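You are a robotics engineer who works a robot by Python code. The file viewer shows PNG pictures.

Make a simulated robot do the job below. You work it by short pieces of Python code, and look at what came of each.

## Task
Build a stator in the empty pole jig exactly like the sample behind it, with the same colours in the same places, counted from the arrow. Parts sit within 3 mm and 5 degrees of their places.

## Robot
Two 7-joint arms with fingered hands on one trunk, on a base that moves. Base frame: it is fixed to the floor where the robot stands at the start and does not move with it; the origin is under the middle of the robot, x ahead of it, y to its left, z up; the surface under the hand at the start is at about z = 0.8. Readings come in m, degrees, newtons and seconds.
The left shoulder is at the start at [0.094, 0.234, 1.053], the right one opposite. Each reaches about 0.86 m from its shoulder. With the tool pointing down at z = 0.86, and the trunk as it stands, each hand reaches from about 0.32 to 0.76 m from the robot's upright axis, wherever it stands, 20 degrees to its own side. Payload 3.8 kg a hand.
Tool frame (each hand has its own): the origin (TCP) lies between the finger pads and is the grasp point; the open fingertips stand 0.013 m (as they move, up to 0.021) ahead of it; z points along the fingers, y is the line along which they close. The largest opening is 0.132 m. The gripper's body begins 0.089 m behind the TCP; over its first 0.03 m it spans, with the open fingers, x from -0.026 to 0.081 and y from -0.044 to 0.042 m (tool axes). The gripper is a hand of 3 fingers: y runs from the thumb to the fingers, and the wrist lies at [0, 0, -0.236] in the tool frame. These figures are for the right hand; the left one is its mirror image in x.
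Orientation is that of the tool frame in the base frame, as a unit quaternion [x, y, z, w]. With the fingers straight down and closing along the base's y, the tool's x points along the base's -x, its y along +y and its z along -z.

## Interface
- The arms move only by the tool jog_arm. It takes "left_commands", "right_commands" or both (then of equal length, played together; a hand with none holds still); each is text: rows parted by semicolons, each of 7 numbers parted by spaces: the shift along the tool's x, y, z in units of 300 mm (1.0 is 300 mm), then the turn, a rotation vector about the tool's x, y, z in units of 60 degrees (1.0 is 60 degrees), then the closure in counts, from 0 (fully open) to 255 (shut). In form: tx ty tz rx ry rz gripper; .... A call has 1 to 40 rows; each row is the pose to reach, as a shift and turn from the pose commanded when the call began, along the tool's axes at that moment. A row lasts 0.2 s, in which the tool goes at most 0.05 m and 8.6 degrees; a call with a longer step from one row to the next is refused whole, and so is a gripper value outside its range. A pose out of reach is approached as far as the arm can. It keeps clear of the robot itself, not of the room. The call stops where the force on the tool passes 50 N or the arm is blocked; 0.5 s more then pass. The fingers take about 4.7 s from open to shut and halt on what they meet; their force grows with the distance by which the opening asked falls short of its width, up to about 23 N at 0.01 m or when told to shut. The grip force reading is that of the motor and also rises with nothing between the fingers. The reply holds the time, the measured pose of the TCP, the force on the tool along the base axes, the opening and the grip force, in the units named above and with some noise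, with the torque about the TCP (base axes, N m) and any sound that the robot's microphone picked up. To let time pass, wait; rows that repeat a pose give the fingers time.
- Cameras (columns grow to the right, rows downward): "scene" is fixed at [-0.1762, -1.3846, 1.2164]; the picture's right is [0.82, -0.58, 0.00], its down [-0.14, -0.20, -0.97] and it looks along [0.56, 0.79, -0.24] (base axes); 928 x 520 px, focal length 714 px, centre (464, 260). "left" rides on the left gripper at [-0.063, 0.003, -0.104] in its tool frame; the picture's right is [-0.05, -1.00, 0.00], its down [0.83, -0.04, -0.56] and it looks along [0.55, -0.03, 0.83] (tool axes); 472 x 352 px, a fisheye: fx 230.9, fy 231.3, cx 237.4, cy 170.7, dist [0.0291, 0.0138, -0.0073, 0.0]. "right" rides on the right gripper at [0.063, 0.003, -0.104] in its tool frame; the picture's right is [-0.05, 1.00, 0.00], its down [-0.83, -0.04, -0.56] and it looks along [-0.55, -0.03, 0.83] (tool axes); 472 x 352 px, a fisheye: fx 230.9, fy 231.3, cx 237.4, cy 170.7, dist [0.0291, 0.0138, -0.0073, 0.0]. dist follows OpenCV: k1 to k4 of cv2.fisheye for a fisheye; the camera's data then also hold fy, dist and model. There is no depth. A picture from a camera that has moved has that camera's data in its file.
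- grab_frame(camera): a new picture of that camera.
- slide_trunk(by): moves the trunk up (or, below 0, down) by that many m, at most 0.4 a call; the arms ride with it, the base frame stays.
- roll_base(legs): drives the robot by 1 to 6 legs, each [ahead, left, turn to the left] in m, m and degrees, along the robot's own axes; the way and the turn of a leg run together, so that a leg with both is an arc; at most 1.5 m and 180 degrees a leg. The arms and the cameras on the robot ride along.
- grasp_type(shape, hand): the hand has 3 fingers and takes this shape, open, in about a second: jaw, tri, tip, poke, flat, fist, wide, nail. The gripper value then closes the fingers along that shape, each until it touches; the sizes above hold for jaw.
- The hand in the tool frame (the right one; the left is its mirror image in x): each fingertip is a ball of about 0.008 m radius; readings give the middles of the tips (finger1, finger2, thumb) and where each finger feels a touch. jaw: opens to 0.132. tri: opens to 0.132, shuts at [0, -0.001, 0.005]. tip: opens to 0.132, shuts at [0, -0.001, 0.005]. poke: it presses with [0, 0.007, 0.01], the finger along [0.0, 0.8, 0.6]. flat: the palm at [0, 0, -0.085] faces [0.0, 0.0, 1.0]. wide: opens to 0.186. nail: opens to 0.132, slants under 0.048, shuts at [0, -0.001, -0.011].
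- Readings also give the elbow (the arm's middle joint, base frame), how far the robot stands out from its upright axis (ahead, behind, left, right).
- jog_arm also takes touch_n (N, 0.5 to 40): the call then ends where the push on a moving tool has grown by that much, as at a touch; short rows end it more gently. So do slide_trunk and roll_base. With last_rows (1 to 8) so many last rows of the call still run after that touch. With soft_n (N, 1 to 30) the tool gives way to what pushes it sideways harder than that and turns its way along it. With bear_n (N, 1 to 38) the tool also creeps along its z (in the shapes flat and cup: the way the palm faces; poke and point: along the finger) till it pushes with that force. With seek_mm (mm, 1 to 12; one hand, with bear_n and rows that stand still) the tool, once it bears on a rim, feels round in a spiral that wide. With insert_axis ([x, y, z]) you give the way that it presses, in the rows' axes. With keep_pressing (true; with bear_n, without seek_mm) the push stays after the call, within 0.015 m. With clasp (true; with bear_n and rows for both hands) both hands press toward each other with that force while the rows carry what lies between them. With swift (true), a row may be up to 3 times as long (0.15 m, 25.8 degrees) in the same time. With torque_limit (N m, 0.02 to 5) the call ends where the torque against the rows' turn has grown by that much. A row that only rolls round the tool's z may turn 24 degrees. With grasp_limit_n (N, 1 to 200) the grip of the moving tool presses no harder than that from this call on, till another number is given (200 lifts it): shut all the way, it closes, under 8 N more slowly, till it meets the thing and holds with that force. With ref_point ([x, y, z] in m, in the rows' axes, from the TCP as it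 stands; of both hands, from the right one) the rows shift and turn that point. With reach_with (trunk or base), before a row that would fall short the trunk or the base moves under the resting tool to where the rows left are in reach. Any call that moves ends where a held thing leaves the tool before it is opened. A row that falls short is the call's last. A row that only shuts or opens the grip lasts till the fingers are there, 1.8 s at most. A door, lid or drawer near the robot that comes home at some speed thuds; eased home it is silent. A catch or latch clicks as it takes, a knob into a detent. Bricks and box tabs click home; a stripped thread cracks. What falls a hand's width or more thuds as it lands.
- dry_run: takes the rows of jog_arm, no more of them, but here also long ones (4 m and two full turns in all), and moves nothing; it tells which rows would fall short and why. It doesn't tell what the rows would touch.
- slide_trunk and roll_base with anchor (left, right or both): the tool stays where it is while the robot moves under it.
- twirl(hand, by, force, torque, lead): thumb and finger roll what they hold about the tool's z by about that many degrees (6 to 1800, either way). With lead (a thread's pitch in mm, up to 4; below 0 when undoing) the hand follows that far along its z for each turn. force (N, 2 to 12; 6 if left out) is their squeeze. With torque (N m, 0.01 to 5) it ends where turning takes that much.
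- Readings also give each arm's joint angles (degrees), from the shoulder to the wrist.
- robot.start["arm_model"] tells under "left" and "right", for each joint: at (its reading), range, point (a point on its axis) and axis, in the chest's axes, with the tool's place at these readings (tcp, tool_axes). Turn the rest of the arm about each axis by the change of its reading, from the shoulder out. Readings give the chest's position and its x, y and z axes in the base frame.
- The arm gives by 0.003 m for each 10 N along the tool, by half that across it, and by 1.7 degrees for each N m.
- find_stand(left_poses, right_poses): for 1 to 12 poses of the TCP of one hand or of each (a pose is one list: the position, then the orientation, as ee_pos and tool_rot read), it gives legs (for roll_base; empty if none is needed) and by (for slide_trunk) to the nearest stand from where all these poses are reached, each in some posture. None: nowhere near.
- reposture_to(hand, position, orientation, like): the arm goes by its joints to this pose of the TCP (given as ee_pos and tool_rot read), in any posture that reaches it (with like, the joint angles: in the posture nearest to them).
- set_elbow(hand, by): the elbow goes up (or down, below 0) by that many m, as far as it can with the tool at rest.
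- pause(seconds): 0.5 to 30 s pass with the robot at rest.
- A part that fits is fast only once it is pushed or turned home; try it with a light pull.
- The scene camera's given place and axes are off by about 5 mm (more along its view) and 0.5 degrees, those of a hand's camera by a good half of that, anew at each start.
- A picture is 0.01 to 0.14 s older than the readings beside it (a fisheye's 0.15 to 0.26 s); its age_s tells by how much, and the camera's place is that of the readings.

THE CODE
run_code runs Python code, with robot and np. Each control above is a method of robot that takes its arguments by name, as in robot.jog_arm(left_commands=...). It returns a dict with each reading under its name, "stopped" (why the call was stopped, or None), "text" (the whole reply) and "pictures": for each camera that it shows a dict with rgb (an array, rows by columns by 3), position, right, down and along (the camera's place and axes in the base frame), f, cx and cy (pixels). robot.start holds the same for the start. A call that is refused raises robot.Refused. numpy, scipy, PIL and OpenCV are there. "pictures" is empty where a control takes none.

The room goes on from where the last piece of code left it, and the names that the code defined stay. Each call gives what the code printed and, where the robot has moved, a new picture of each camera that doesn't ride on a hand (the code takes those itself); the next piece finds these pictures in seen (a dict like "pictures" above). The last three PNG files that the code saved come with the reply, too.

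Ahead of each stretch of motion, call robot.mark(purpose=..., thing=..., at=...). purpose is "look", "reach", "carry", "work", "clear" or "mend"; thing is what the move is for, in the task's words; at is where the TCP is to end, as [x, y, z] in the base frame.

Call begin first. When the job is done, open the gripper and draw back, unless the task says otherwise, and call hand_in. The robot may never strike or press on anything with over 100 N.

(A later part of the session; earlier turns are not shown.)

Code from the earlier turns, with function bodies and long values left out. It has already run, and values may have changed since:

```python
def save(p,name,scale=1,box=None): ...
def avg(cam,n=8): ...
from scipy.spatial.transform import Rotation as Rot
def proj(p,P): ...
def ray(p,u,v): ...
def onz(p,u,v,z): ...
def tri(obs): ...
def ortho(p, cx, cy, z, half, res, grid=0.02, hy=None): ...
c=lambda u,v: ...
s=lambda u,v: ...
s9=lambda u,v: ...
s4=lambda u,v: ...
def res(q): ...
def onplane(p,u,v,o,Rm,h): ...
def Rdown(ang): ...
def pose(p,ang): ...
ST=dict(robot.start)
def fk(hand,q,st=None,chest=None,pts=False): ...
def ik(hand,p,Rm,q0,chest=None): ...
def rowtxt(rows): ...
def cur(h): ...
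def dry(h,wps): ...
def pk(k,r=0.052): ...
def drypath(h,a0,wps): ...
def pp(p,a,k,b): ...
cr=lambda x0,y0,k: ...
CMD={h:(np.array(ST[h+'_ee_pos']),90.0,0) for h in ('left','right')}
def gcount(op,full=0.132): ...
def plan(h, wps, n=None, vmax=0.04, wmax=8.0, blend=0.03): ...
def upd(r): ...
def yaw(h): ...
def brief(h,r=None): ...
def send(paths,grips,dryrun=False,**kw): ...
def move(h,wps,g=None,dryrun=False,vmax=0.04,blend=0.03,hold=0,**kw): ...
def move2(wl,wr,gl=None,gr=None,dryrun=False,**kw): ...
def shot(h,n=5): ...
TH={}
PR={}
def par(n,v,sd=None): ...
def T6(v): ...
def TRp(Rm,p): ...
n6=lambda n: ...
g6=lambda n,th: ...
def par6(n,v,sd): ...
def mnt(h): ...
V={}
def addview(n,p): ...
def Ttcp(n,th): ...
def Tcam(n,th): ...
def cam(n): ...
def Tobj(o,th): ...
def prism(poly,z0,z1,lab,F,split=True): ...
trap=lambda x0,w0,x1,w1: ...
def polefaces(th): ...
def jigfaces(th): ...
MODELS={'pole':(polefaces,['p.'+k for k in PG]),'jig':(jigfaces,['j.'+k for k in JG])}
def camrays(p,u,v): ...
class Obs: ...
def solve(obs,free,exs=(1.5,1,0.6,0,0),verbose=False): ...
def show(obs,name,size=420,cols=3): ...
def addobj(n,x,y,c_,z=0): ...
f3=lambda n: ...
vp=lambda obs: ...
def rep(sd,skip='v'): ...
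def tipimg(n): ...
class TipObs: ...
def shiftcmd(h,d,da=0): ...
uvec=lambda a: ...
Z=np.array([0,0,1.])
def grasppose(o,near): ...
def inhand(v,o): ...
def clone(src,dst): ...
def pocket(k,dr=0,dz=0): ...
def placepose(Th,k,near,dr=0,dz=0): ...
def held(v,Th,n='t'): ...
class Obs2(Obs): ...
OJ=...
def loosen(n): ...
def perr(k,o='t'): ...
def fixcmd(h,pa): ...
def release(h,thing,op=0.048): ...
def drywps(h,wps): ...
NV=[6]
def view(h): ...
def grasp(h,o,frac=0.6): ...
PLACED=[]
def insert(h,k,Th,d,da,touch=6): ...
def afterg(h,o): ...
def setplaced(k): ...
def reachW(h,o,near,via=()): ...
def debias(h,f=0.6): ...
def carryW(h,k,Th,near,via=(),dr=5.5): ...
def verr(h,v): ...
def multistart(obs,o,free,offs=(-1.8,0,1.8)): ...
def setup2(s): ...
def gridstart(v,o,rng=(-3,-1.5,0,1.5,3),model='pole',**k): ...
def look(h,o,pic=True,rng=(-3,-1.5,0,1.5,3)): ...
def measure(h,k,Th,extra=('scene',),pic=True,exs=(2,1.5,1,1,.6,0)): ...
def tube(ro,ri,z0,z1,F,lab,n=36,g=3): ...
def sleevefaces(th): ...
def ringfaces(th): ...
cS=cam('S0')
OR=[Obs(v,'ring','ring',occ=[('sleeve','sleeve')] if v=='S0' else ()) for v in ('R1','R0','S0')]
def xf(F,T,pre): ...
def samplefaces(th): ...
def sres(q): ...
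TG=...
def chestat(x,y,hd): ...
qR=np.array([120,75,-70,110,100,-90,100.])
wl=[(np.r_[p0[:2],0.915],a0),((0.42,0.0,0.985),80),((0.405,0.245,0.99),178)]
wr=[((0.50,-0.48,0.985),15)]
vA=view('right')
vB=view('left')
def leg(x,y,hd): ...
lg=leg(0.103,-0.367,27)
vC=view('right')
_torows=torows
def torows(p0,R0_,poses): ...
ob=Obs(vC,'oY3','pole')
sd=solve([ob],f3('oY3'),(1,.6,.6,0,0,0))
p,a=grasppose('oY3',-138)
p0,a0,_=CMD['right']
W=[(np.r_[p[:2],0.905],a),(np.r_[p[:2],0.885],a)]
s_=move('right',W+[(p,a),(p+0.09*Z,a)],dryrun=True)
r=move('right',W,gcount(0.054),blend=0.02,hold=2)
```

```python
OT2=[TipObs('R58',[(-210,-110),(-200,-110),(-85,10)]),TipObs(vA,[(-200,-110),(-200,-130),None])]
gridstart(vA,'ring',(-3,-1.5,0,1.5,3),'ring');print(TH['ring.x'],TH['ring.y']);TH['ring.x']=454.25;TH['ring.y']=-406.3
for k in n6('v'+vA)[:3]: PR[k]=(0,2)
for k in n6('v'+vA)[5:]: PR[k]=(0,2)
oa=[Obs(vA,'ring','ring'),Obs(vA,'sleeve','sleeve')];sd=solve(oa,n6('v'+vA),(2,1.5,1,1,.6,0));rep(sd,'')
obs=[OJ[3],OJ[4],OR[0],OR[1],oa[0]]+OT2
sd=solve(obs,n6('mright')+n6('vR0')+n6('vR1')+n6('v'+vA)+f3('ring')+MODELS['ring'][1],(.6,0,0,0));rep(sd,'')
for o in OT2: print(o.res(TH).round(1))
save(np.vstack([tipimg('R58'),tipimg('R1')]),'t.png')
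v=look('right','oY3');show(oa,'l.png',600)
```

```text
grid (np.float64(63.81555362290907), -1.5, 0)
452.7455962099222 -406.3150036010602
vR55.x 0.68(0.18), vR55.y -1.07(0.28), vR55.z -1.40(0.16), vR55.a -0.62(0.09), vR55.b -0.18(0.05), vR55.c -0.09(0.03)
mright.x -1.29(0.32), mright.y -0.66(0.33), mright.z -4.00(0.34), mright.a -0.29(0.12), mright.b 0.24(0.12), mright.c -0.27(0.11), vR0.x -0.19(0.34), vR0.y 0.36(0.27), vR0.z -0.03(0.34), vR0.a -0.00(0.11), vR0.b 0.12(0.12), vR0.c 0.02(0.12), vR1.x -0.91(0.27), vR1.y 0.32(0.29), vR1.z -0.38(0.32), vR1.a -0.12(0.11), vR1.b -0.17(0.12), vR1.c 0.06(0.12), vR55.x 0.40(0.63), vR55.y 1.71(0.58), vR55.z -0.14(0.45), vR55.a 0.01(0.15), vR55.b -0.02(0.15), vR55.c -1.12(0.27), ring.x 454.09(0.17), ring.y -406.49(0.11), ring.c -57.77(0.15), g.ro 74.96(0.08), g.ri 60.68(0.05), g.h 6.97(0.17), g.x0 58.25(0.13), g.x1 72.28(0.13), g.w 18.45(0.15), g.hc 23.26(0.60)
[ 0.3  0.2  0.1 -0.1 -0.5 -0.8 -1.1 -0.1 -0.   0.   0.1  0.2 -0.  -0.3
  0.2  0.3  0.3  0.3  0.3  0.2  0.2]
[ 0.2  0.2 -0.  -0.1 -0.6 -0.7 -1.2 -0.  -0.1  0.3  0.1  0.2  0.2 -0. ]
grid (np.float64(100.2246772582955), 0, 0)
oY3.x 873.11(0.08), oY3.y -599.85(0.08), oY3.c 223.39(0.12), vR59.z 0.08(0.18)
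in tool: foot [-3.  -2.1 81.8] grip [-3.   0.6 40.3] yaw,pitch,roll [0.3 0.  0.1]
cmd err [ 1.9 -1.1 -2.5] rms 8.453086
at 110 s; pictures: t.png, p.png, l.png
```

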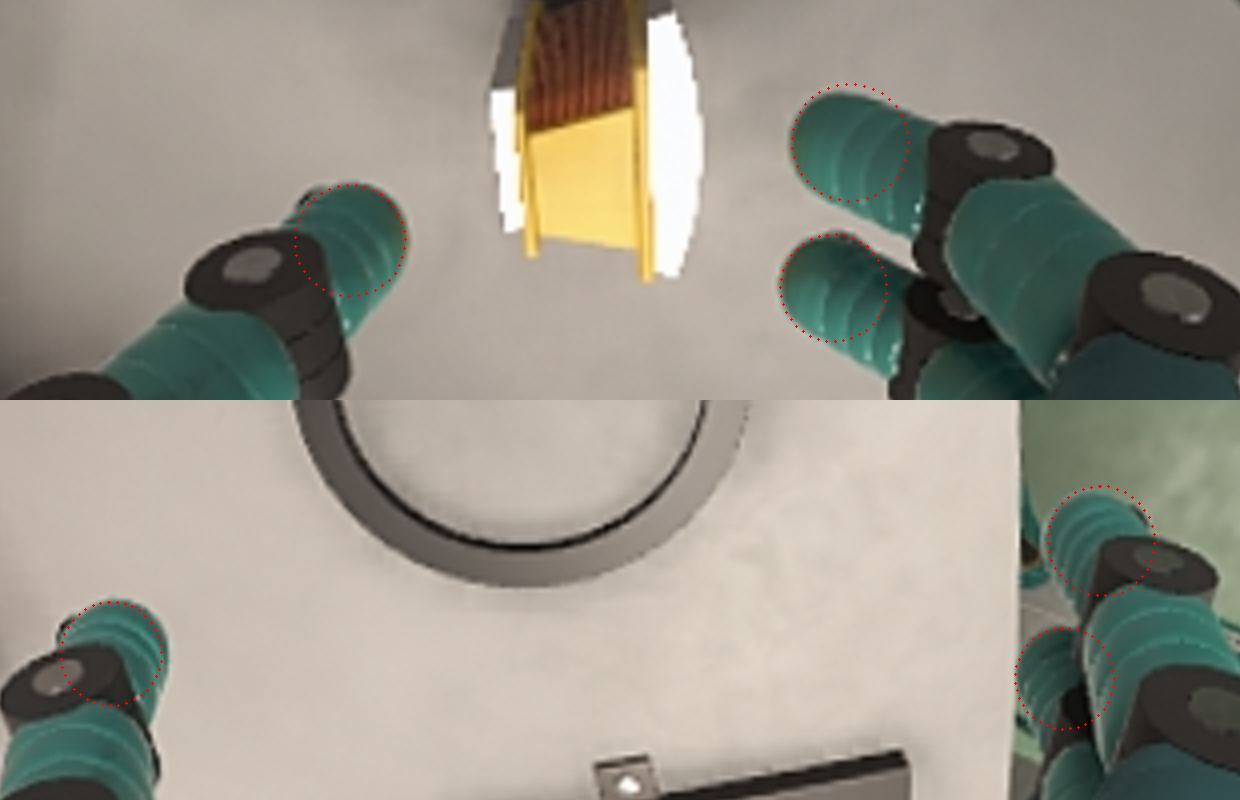

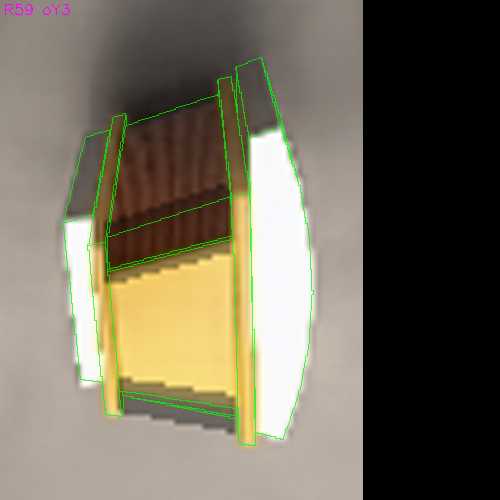

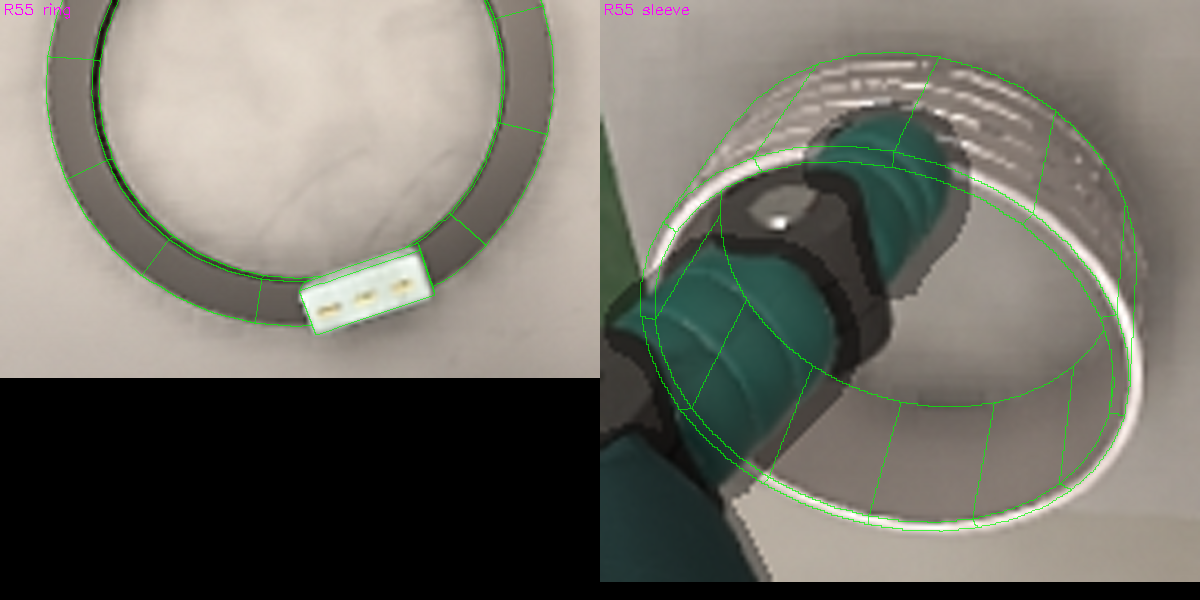

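```python
u=Rdown(-137)[:,0]*-0.5;TH['oY3.x']+=u[0];TH['oY3.y']+=u[1]
r=grasp('right','oY3');Th=afterg('right','oY3');debias('right')
TG['sl']=((0.443,-0.640,0.845),-80);TG['slj']=((0.405,-0.127,0.87),10);TG['slju']=((0.405,-0.127,0.94),10);TG['p3u']=((0.45,-0.18,0.935),-50);TG['R3u']=((0.623,-0.533,0.935),-63)
for x,y,hd in [(0.02,-0.15,10),(0.03,-0.11,12),(0.04,-0.10,10)]:
    ch=chestat(x,y,hd);print('stand',x,y,hd)
    for n,(p_,a_) in TG.items():
        if n[0]=='Y': continue
        q,e=ik('right',np.array(p_),Rdown(a_),np.r_[qR[:6],120 if n!='rgj' else -60],ch)
        print('   ',n,q.round(0),round(e,1))
```

```text
right pos [ 0.8708 -0.6015  0.8434] ang -136.9 tilt [0.  0.1] F [0.5, 0.6, 0.2] T [0.02, 0.03, 0.04] open 0.0297 gf 15.3 q [94.4, 80.3, -58.0, 51.4, 90.3, -93.3, 157.5]
t 113.6 stopped: None {'left_mean force': [-0.05, -0.02, 0.09], 'right_mean force': [0.18, 0.16, 0.25], 'right_touch': [[0.0109, 0.0164, 0.0058], [-0.0111, 0.0174, 0.0059], [0.0002, -0.0164, 0.0039]], "right joints allow a turn about the tool's z of": [10.0, -330.0]}
in tool: foot [ 1.3 -2.6 41.3] grip [ 0.7  0.8 -0.1] yaw,pitch,roll [0.7 1.1 0.9]
cmd err [ 1.  -0.9 -0.2]
stand 0.02 -0.15 10
    R3 [104.  95. -79.  84. 102. -83.  86.] 0.0
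    p3 [118.  61. -75. 123.  98. -87. 148.] 0.0
    p4 [118.  54. -75. 114.  97. -89. 106.] 0.0
    p4u [125.  56. -70. 109. 105. -96. 102.] 0.0
    sl [110. 130. -95. 111. 104. -76.  92.] 0.0
    slj [120.  52. -72. 123.  99. -90.  98.] 0.0
    slju [126.  53. -67. 119. 109. -96.  96.] 0.0
    rg [105. 108. -83. 122.  99. -75. 105.] 0.0
    rgj [124.  51. -69. 133. 105. -90. -70.] 0.0
    p3u [126.  64. -72. 118. 109. -93. 144.] 0.0
    R3u [113.  95. -74.  80. 102. -97.  85.] 0.0
stand 0.03 -0.11 12
    R3 [102. 102. -82.  84. 105. -81.  80.] 0.0
    p3 [116.  71. -74. 131.  99. -86. 147.] 0.0
    p4 [115.  65. -73. 123.  98. -88. 107.] 0.0
    p4u [122.  66. -68. 117. 107. -96. 103.] 0.0
    sl [112. 136. -99. 106. 104. -77.  84.] 0.0
    slj [118.  62. -71. 132. 101. -89.  99.] 0.0
    slju [124.  63. -65. 128. 111. -95.  97.] 0.0
    rg [106. 118. -88. 123. 100. -73.  97.] 0.0
    rgj [123.  60. -67. 142. 108. -89. -68.] 0.0
    p3u [124.  75. -70. 126. 111. -93. 143.] 0.0
    R3u [111. 102. -76.  79. 103. -96.  79.] 0.0
stand 0.04 -0.1 10
    R3 [102. 101. -81.  84. 104. -82.  79.] 0.0
    p3 [116.  71. -74. 132.  99. -86. 147.] 0.0
    p4 [116.  64. -73. 124.  98. -88. 107.] 0.0
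    p4u [123.  65. -68. 118. 108. -96. 103.] 0.0
    sl [111. 134. -99. 105. 105. -77.  83.] 0.0
    slj [118.  61. -71. 133. 101. -89.  99.] 0.0
    slju [125.  62. -64. 129. 112. -95.  97.] 0.0
    rg [106. 117. -88. 123. 100. -73.  96.] 0.0
    rgj [123.  59. -67. 143. 108. -89. -68.] 0.0
    p3u [125.  74. -70. 127. 111. -93. 143.] 0.0
    R3u [112. 101. -76.  79. 103. -96.  79.] 0.0
at 114 s; pictures: scene
```

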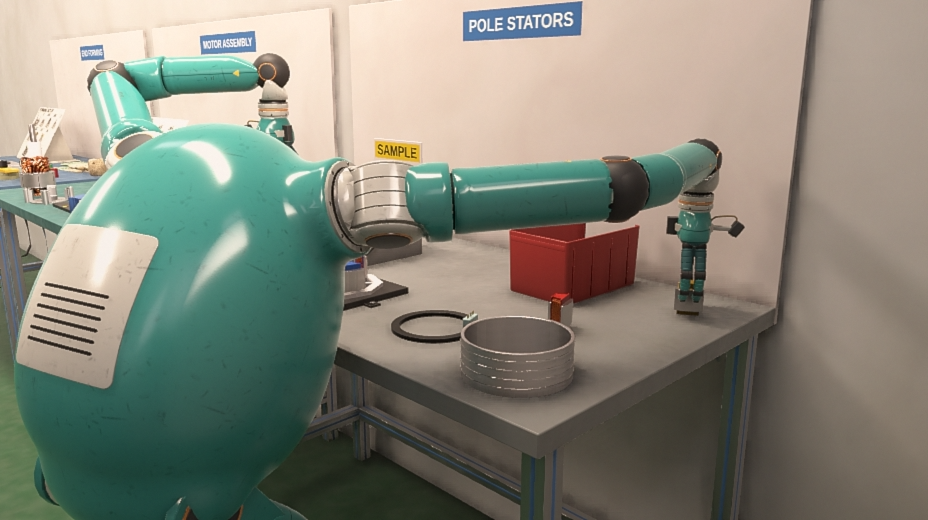

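```python
robot.mark(purpose='carry',thing='yellow pole',at=placepose(Th,4,-10)[0].tolist())
p0,a0,_=CMD['right']
r=move('right',[(p0+0.04*Z,a0),(np.r_[p0[0]-0.025,p0[1]+0.005,0.94],a0+12)],vmax=0.03,blend=0.02)
hd0=ST['robot x, y, heading'][2]
r=robot.roll_base(legs=[leg(0.015,-0.15,8)]);upd(r);print(r['stopped'],r['robot x, y, heading'])
for h in ('left','right'):
    CMD[h]=(CMD[h][0],CMD[h][1]+8-hd0,CMD[h][2]);CMD[h]=(cur(h)[0],yaw(h),CMD[h][2]);brief(h)
vD=view('left')
for k,sg in zip(n6('v'+vD),[4,4,1,.2,.2,.5]): PR[k]=(0,sg)
oj=Obs(vD,'jig','jig',occ=PLACED);sd=solve([oj],n6('v'+vD),(3,2,2,1.5,1,1,.6,0));rep(sd,'');print(Ttcp(vD,TH)[:3,3]-cur('left')[0]*1000)
show([oj],'p.png',600)
```

```text
right pos [ 0.8461 -0.5996  0.9392] ang -124.7 tilt [-0.2  0.2] F [0.0, -0.2, -3.9] T [0.0, -0.03, -0.01] open 0.0294 gf 15.1 q [104.3, 85.7, -58.2, 57.4, 91.0, -104.2, 149.2]
t 115.1 stopped: None {'right_touch': [[0.0105, 0.0163, 0.0046], [-0.0109, 0.0168, 0.0057], [-0.0007, -0.0166, 0.0037]], "right joints allow a turn about the tool's z of": [20.0, -320.0]}
None [0.0142, -0.1451, 8.1]
left pos [0.3829 0.1522 0.9896] ang 186.0 tilt [ 0. -0.] F [-0.1, -0.2, 0.3] T [0.02, -0.02, -0.01] open 0.0872 gf 0.1 q [150.6, 90.9, -97.1, 122.0, -61.2, 92.5, 58.0]
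right pos [ 0.648  -0.6028  0.9381] ang -143.5 tilt [-0.1  0.3] F [1.1, -0.6, -2.5] T [0.05, 0.0, 0.01] open 0.0286 gf 15.1 q [104.2, 85.6, -58.2, 57.3, 91.0, -104.2, 149.2]
vL61.x 0.12(0.30), vL61.y 0.93(0.85), vL61.z 1.26(0.56), vL61.a 0.02(0.12), vL61.b -0.07(0.10), vL61.c -0.21(0.12)
[-0.90816069 -0.2158971  -1.26001165]
at 118 s; pictures: scene, p.png
```

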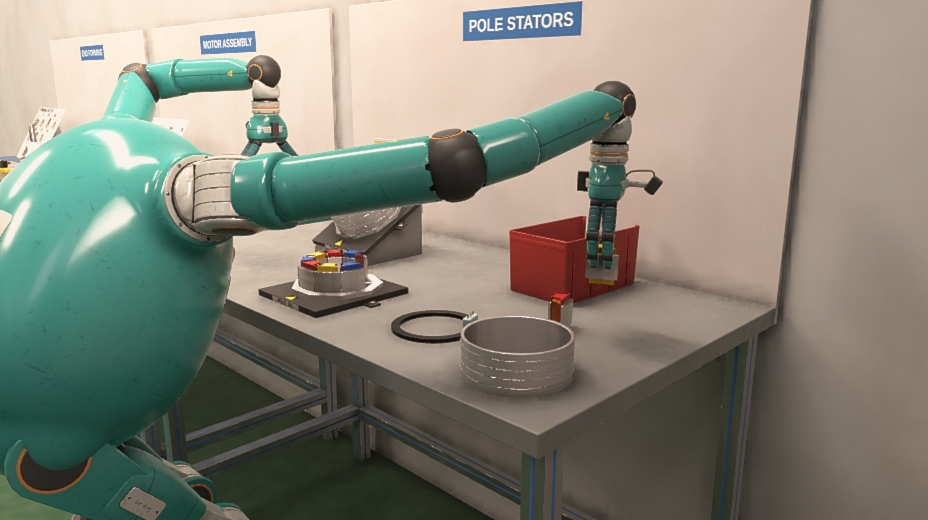

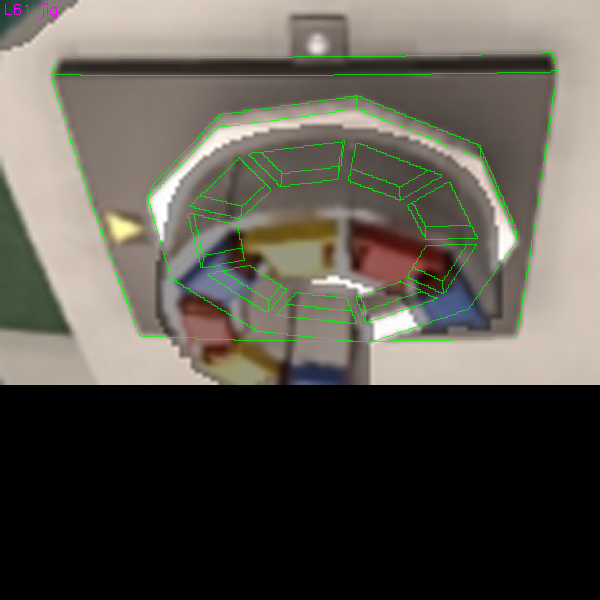

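```python
sd=solve([oj],n6('v'+vD),(1,1,.6,.6,0,0,0));rep(sd,'');LV=g6('v'+vD,TH)
q,b=placepose(Th,4,-10,6,16.5);q2,_=placepose(Th,4,-10,18,0);q=q-0.001*uvec(80)
W=[(np.r_[q2[:2],0.935],b),(q,b)]
s_=move('right',W,dryrun=True);print(s_);assert s_.startswith('every')
r=move('right',W,hold=2,blend=0.02)
Th,d,da,v=measure('right',4,Th,('scene',),exs=(3,2,2,1.5,1,1,.6,0,0))
print(verr('right',v))
```

```text
vL61.x -0.26(0.32), vL61.y 0.91(0.85), vL61.z 0.93(0.57), vL61.a 0.02(0.12), vL61.b -0.06(0.10), vL61.c -0.21(0.12)
every row is in reach
right pos [ 0.465  -0.1381  0.8743] ang -10.7 tilt [0.  0.2] F [0.4, 0.6, -3.8] T [0.01, 0.03, 0.01] open 0.0288 gf 15.7 q [113.0, 50.6, -65.2, 111.1, 95.3, -96.8, 104.7]
t 122.3 stopped: None {'left_mean force': [-0.46, 0.4, -0.26], 'right_mean force': [-0.09, -0.1, -3.44], 'right_touch': [[0.0112, 0.017, 0.0052], [-0.0108, 0.0166, 0.005], [-0.0001, -0.0171, 0.0036]], "right joints allow a turn about the tool's z of": [70.0, -270.0]}
vR62.x 0.94(0.08), vR62.y 1.02(0.08), vR62.z 0.77(0.11), vR62.a 0.13(0.06), vR62.b -0.48(0.05), vR62.c -0.12(0.04)
t.x 464.10(0.13), t.y -135.77(0.23), t.z 31.13(0.15), t.a 0.77(0.31), t.b 0.48(0.13), t.c -10.66(0.14)
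in tool: foot [ 1.4 -2.2 41.8] grip [0.6 0.6 0.3] yaw,pitch,roll [-0.1  0.3  1.1]
to go [ -4.9  -0.4 -19.1] radial -4.8 tang -1.3 turn 0.7
[-1.06200537  2.59694951  3.12881228]
at 122 s; pictures: scene, p.png
```

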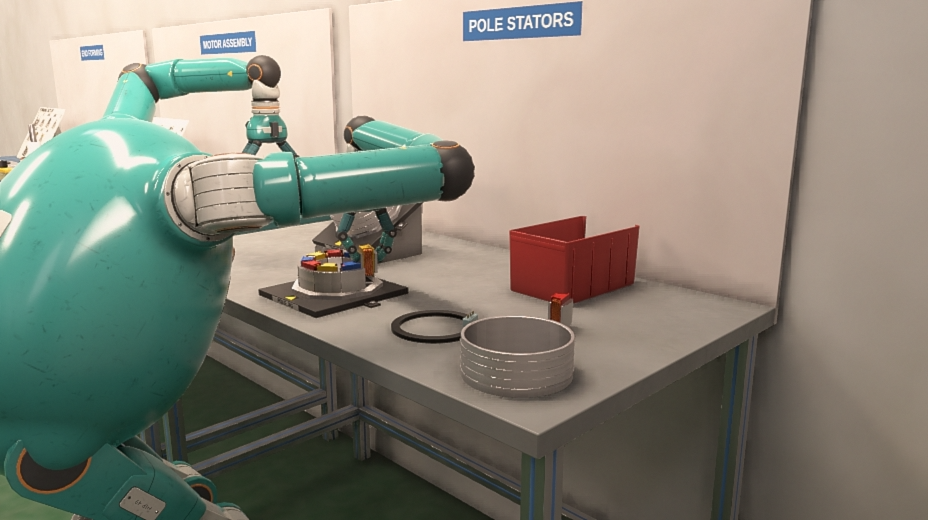

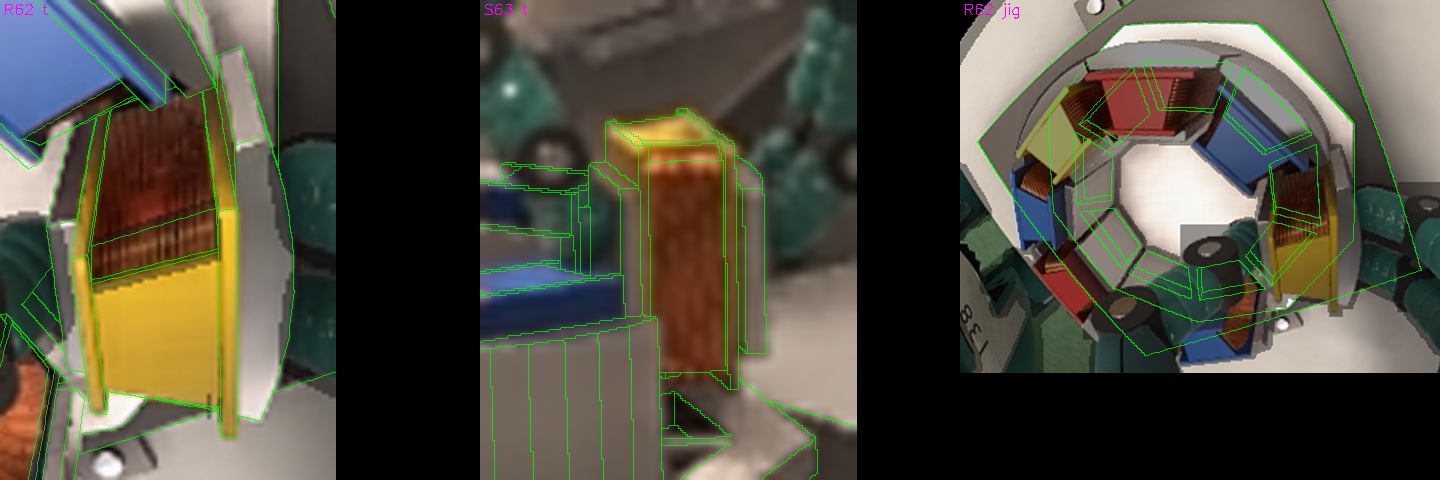

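```python
e=verr('right',v);d[:2]+=0.15*e[:2];shiftcmd('right',0.7*e)
Th2,d,da,v=insert('right',4,Th,d,da*0.8)
```

```text
right pos [ 0.4597 -0.138   0.8575] ang -10.1 tilt [-0.1  0.2] F [0.3, 0.0, -1.1] T [0.0, -0.05, -0.03] open 0.0289 gf 14.6 q [111.3, 50.4, -66.0, 112.4, 93.5, -95.7, 105.1]
t 124.6 stopped: stopped in row 8 (right hand): the force on the tool changed by as much as was asked; the commanded pose now lies on the row's line, as far along as the tool got {'right_touch': [[0.0111, 0.0171, 0.0048], [-0.0112, 0.0171, 0.0047], [-0.0001, -0.0171, 0.0041]], "right joints allow a turn about the tool's z of": [70.0, -270.0], 'stopped in row 8 (right hand)': "the force on the tool changed by as much as was asked; the commanded pose now lies on the row's line, as far along as the tool got"}
vR64.x 1.03(0.06), vR64.y 1.37(0.05), vR64.z 0.10(0.08), vR64.a 0.07(0.04), vR64.b -0.65(0.05), vR64.c 0.10(0.03)
t.x 458.50(0.14), t.y -136.71(0.26), t.z 14.80(0.13), t.a -0.24(0.27), t.b 0.97(0.15), t.c -10.32(0.09)
in tool: foot [ 0.4 -2.6 42. ] grip [0.2 0.5 0.5] yaw,pitch,roll [-0.2  0.7  0.3]
to go [ 0.7  0.5 -2.8] radial 0.6 tang 0.6 turn 0.4
at 125 s; pictures: scene, p.png
```

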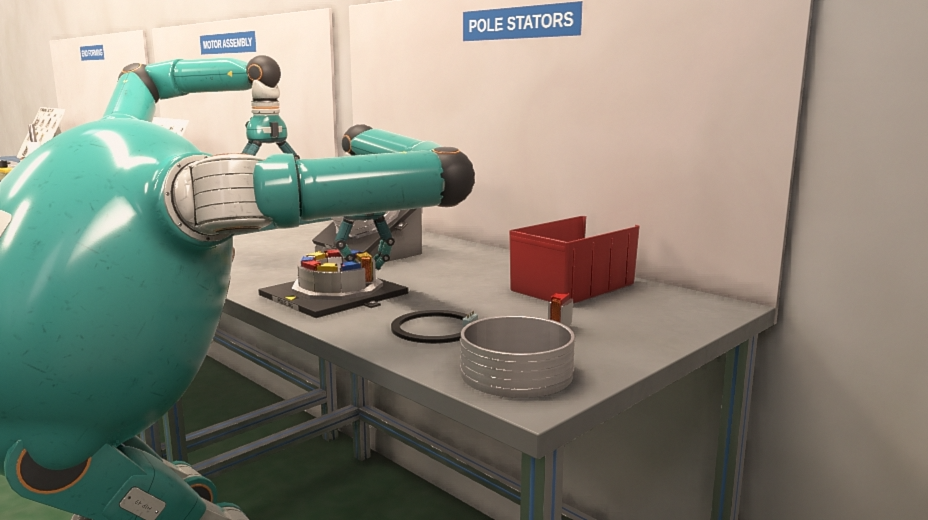

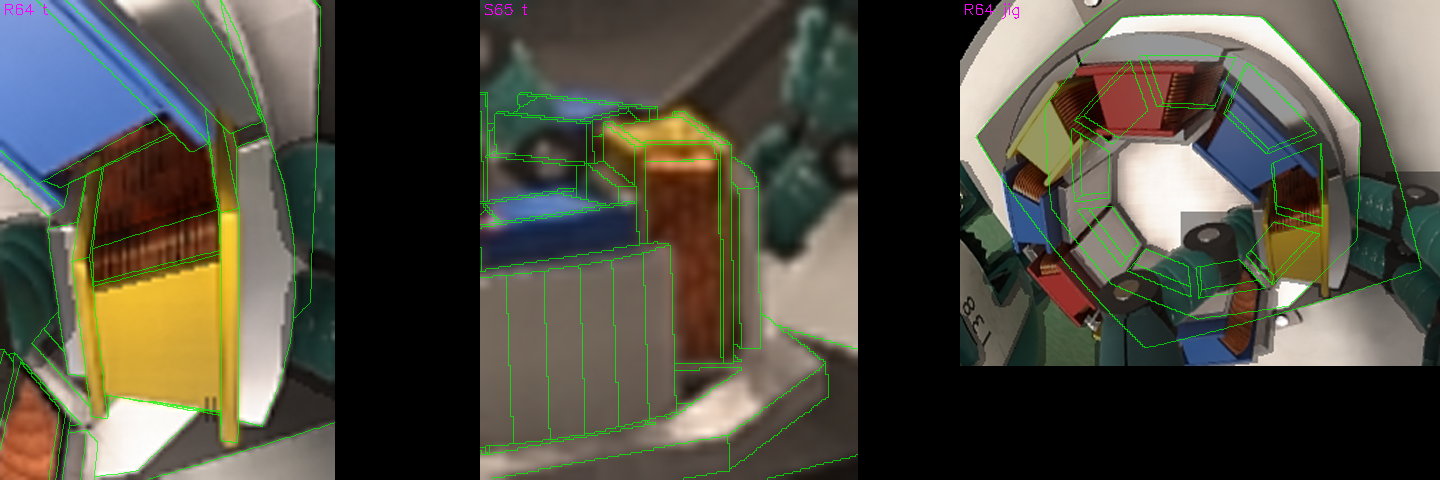

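```python
release('right','yellow pole');setplaced(4);shiftcmd('right',[0,0,-0.8])
W,p,a=reachW('right','oR3',-63)
s_=move('right',W+[(p,a)],dryrun=True);print(s_);assert s_.startswith('every')
robot.mark(purpose='reach',thing='red pole',at=p.tolist())
r=move('right',W,gcount(0.054),blend=0.02,hold=2)
v=look('right','oR3',rng=(-4.5,-3,-1.5,0,1.5,3,4.5));vE=v
```

```text
right pos [ 0.4597 -0.1389  0.8581] ang -10.1 tilt [-0.3  0.2] F [0.2, -0.6, 0.3] T [-0.01, -0.05, -0.02] open 0.047 gf 0.0 q [111.2, 50.5, -65.9, 112.6, 93.6, -95.7, 105.1]
t 125.7 stopped: None {'left_mean force': [0.0, 0.0, 0.07], 'right_mean force': [0.33, 0.54, -0.26], "right joints allow a turn about the tool's z of": [70.0, -270.0]}
every row is in reach
right pos [ 0.624  -0.5324  0.8766] ang -63.1 tilt [0.1 0.2] F [0.4, 0.6, 0.9] T [-0.03, -0.04, 0.01] open 0.0528 gf 0.0 q [97.0, 89.5, -61.6, 79.0, 97.3, -93.3, 85.3]
t 129.0 stopped: None {'left_mean force': [0.23, -0.1, 0.16], 'right_mean force': [0.12, -0.21, 0.15], "right joints allow a turn about the tool's z of": [80.0, -250.0]}
grid (np.float64(61.593391309990935), -1.5, -1.5)
oR3.x 621.96(0.17), oR3.y -531.40(0.09), oR3.c -63.11(0.26), vR66.z 0.03(0.30)
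in tool: foot [-1.6 -1.6 76. ] grip [-1.5  0.9 34.5] yaw,pitch,roll [-0.  -0.2 -0.2]
cmd err [ 0.4  0.5 -3.4] rms 7.0857244
at 129 s; pictures: scene, l.png, p.png
```

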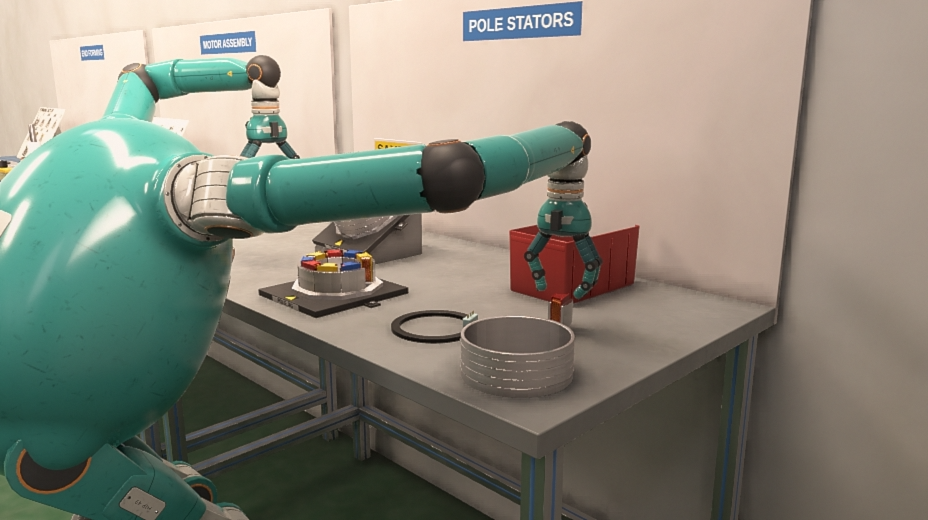

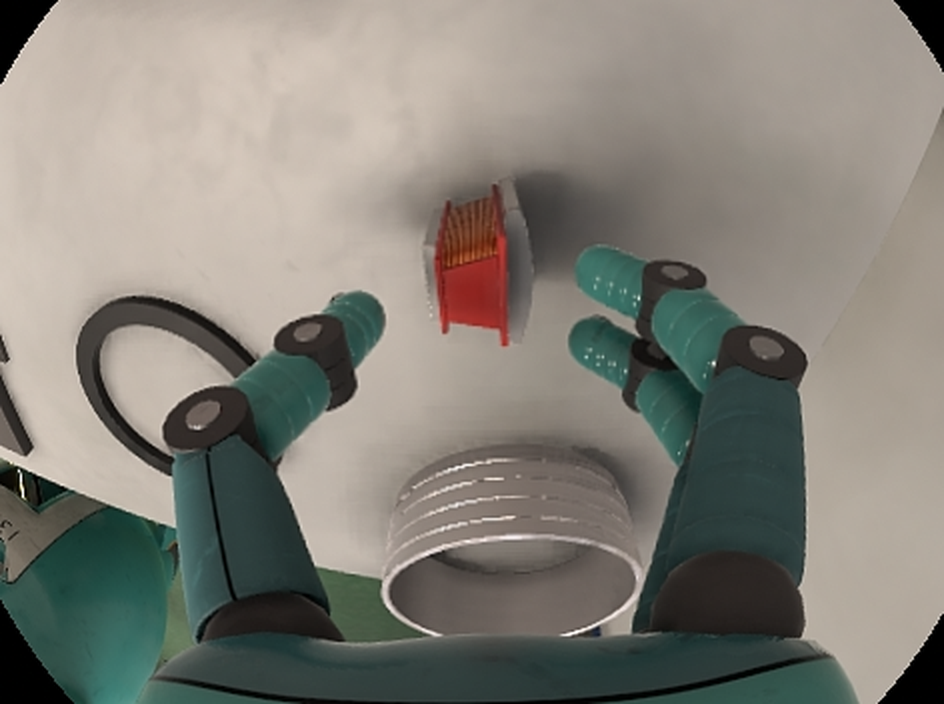

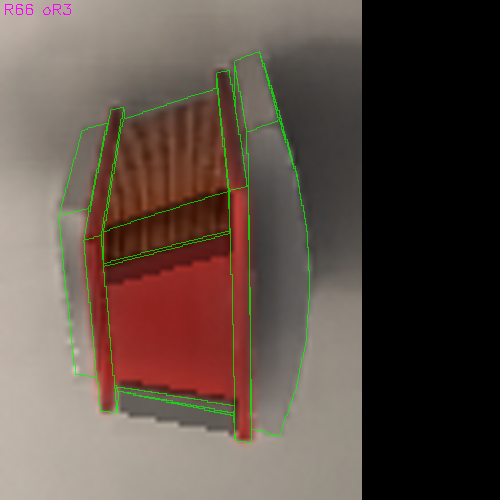

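```python
r=grasp('right','oR3');Th=afterg('right','oR3');debias('right');vF='R%d'%NV[0]
W=carryW('right',3,Th,-50,[],6.5)
s_=move('right',W,dryrun=True);print(s_);assert s_.startswith('every')
robot.mark(purpose='carry',thing='red pole',at=placepose(Th,3,-50)[0].tolist())
r=move('right',W,hold=2,blend=0.02)
Th,d,da,v=measure('right',3,Th,('scene',))
print(verr('right',v))
```

```text
right pos [ 0.6228 -0.5342  0.8413] ang -63.0 tilt [0.1 0.2] F [0.5, -0.3, -0.4] T [-0.02, -0.02, 0.03] open 0.0322 gf 14.7 q [92.8, 89.3, -62.2, 80.3, 96.9, -88.5, 85.6]
t 132.0 stopped: None {'left_mean force': [0.02, -0.02, 0.0], 'right_mean force': [0.5, -0.24, -0.01], 'right_touch': [[0.0107, 0.0157, 0.0054], [-0.0114, 0.0159, 0.0041], [0.0005, -0.0179, 0.0033]], "right joints allow a turn about the tool's z of": [80.0, -250.0]}
in tool: foot [ 0.7 -2.9 39.4] grip [ 1. -0. -2.] yaw,pitch,roll [ 0.2  0.4 -0.3]
cmd err [-0.1 -0.2 -2.8]
every row is in reach
right pos [ 0.4458 -0.1743  0.8706] ang -50.1 tilt [-0.3  0. ] F [0.1, -0.8, -3.4] T [-0.02, -0.01, 0.01] open 0.0323 gf 15.0 q [111.2, 57.6, -64.8, 119.4, 96.7, -95.5, 145.5]
t 135.5 stopped: None {'left_mean force': [0.15, -0.33, -0.08], 'right_mean force': [0.02, 0.28, -3.29], 'right_touch': [[0.0113, 0.0164, 0.0053], [-0.0105, 0.0161, 0.0033], [0.0003, -0.0183, 0.003]], "right joints allow a turn about the tool's z of": [30.0, -310.0]}
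vR68.x 0.73(0.10), vR68.y 2.00(0.10), vR68.z 0.51(0.12), vR68.a -0.15(0.08), vR68.b -0.49(0.07), vR68.c 0.35(0.05)
t.x 445.85(0.25), t.y -172.15(0.18), t.z 30.19(0.16), t.a -0.88(0.31), t.b 0.83(0.18), t.c -50.10(0.13)
in tool: foot [ 1.1 -3.6 39.3] grip [ 1.3 -0.4 -2.2] yaw,pitch,roll [ 0.4  0.8 -0.2]
to go [ -5.5   3.3 -18.2] radial -6.1 tang -2.1 turn 0.1
[1.76892963 1.16022891 2.53254123]
at 136 s; pictures: scene, p.png
```

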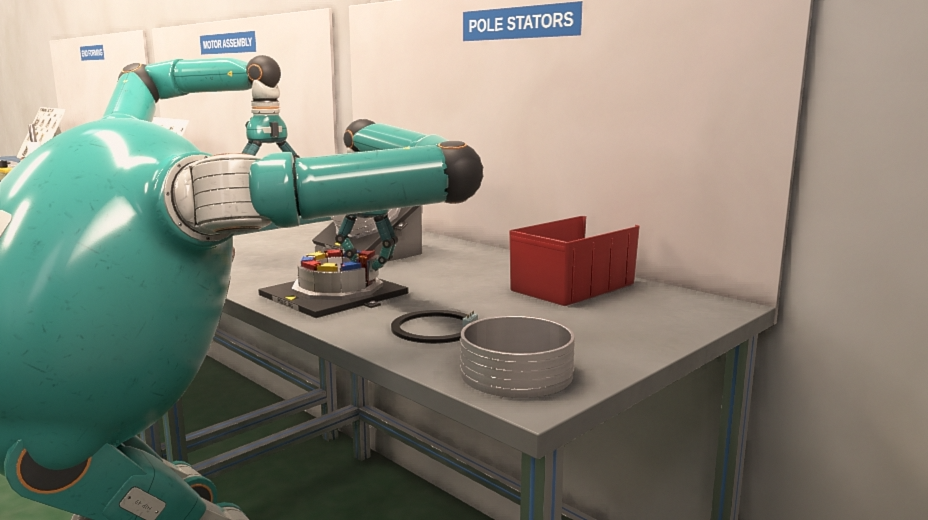

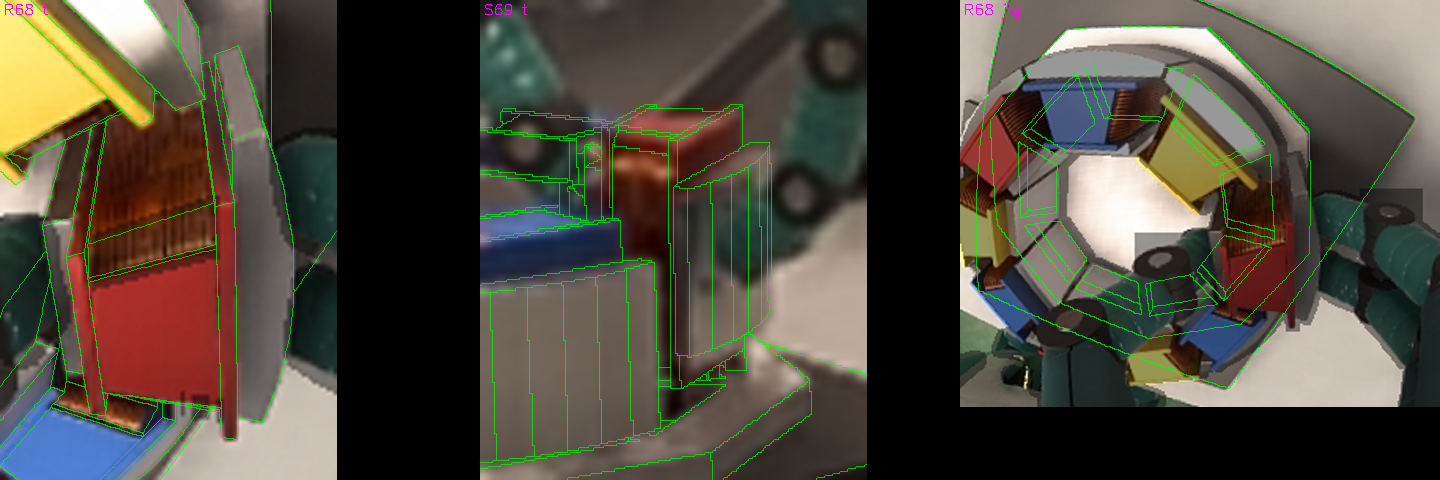

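```python
e=(cur('right')[0]-CMD['right'][0])*1000;print(e);d[:2]+=0.35*e[:2]
Th2,d,da,v=insert('right',3,Th,d,da*0.8)
```

```text
[-0.07558807  2.2244342   3.05123184]
right pos [ 0.4415 -0.1719  0.8548] ang -50.1 tilt [-0.3  0. ] F [-0.8, 0.1, -2.3] T [0.0, -0.04, 0.02] open 0.0322 gf 15.1 q [109.8, 56.6, -65.8, 120.5, 94.7, -94.4, 147.0]
t 137.5 stopped: stopped in row 7 (right hand): the force on the tool changed by as much as was asked; the commanded pose now lies on the row's line, as far along as the tool got {'right_touch': [[0.0108, 0.0166, 0.005], [-0.0105, 0.0162, 0.0038], [0.0004, -0.0172, 0.0029]], "right joints allow a turn about the tool's z of": [20.0, -310.0], 'stopped in row 7 (right hand)': "the force on the tool changed by as much as was asked; the commanded pose now lies on the row's line, as far along as the tool got"}
vR70.x -0.04(0.06), vR70.y 0.64(0.06), vR70.z 0.29(0.09), vR70.a 0.26(0.05), vR70.b -0.15(0.06), vR70.c 0.38(0.03)
t.x 440.27(0.29), t.y -169.17(0.33), t.z 14.71(0.20), t.a -0.29(0.43), t.b 0.60(0.21), t.c -50.02(0.16)
in tool: foot [ 1.  -3.2 39.2] grip [ 1.  -0.5 -2.3] yaw,pitch,roll [0.5 0.2 0. ]
to go [ 0.1  0.3 -2.7] radial -0.2 tang 0.3 turn 0.1
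at 138 s; pictures: scene, p.png
```

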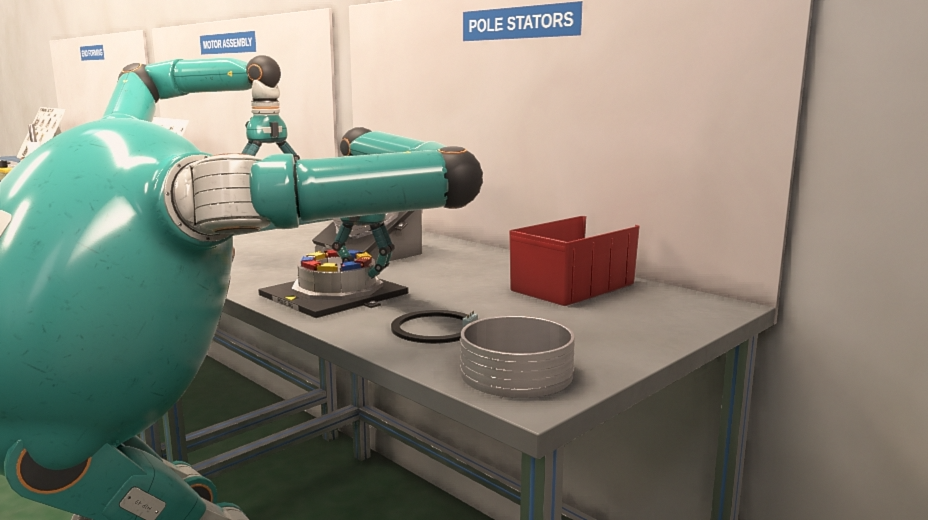

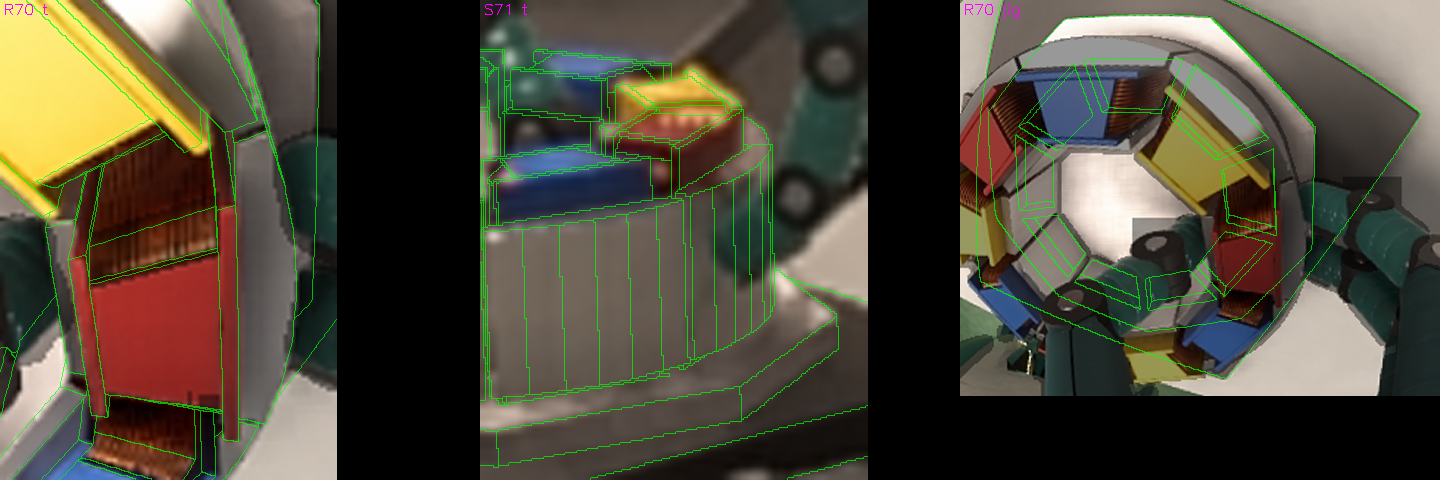

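```python
release('right','red pole');setplaced(3);shiftcmd('right',[0,0,-0.8])
OS=[Obs(v_,'sleeve','sleeve') for v_ in ('S71',vE,vF)]
sd=solve(OS,f3('sleeve')[:2],(2,1.5,1));sd=solve(OS,f3('sleeve')[:2]+MODELS['sleeve'][1]+vp(OS),(1.5,1,1,1,.6,.6,.6,0,0,0));rep(sd,'')
p=np.array([TH['sleeve.x'],TH['sleeve.y'],895])/1000;p0,a0,_=CMD['right']
pa=plan('right',[(np.r_[p0[:2],0.915],a0),(np.r_[p[:2],0.905],-45),(p,-45)],blend=0.02)
gs=[gcount(0.048) if q_[2]<0.897 and i<5 else 0 for i,(q_,_) in enumerate(pa)]
s_=send({'right':pa+[(p-0.055*Z,-45)]},{},True);print(s_);assert s_.startswith('every')
robot.mark(purpose='reach',thing='stator sleeve',at=[float(p[0]),float(p[1]),0.845])
r=send({'right':pa},{'right':gs})
r=robot.grasp_type(shape='wide',hand='right');upd(r);brief('right');print(r['right_fingertips'])
vG=view('right');vH=view('scene')
save(V[vG],'r.png',2.5);save(V[vH],'s.png',4,(410,170,640,410));show(OS,'p.png',500)
```

```text
right pos [ 0.4415 -0.172   0.8547] ang -50.1 tilt [-0.3  0. ] F [1.1, -0.7, -0.2] T [0.02, -0.02, 0.01] open 0.0475 gf 0.1 q [109.8, 56.6, -65.7, 120.5, 94.7, -94.4, 146.9]
t 138.7 stopped: None {'left_mean force': [0.26, 0.26, 0.1], 'right_mean force': [0.34, 0.0, -0.09], "right joints allow a turn about the tool's z of": [20.0, -310.0]}
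sleeve.x 442.06(0.14), sleeve.y -638.88(0.18), s.ro 79.85(0.08), s.ri 75.37(0.07), s.h 59.99(0.09), vR66.x -1.81(0.26), vR66.y 0.11(0.37), vR66.z 0.17(0.22), vR66.a 0.02(0.05), vR66.b 0.09(0.05), vR66.c -0.09(0.10), vR67.x 1.00(0.27), vR67.y 0.22(0.39), vR67.z 0.47(0.25), vR67.a -0.09(0.08), vR67.b -0.20(0.10), vR67.c -0.15(0.11)
every row is in reach
right pos [ 0.4411 -0.6399  0.8928] ang -45.2 tilt [-0.2  0.3] F [-0.6, -0.5, 0.7] T [0.0, -0.02, 0.0] open 0.132 gf 0.0 q [89.1, 128.9, -71.7, 107.3, 113.1, -77.9, 54.8]
t 142.0 stopped: None {"right joints allow a turn about the tool's z of": [120.0, -230.0]}
right pos [ 0.441  -0.6398  0.893 ] ang -44.9 tilt [-0.1  0.2] F [-0.3, -0.2, 0.4] T [-0.02, -0.02, -0.02] open 0.1857 gf 0.0 q [89.1, 128.9, -71.7, 107.4, 113.0, -77.9, 54.5]
[[0.0123, 0.1022, -0.0125], [-0.0116, 0.1017, -0.0115], [-0.0009, -0.1025, -0.0144]]
at 143 s; pictures: scene, r.png, s.png, p.png
```

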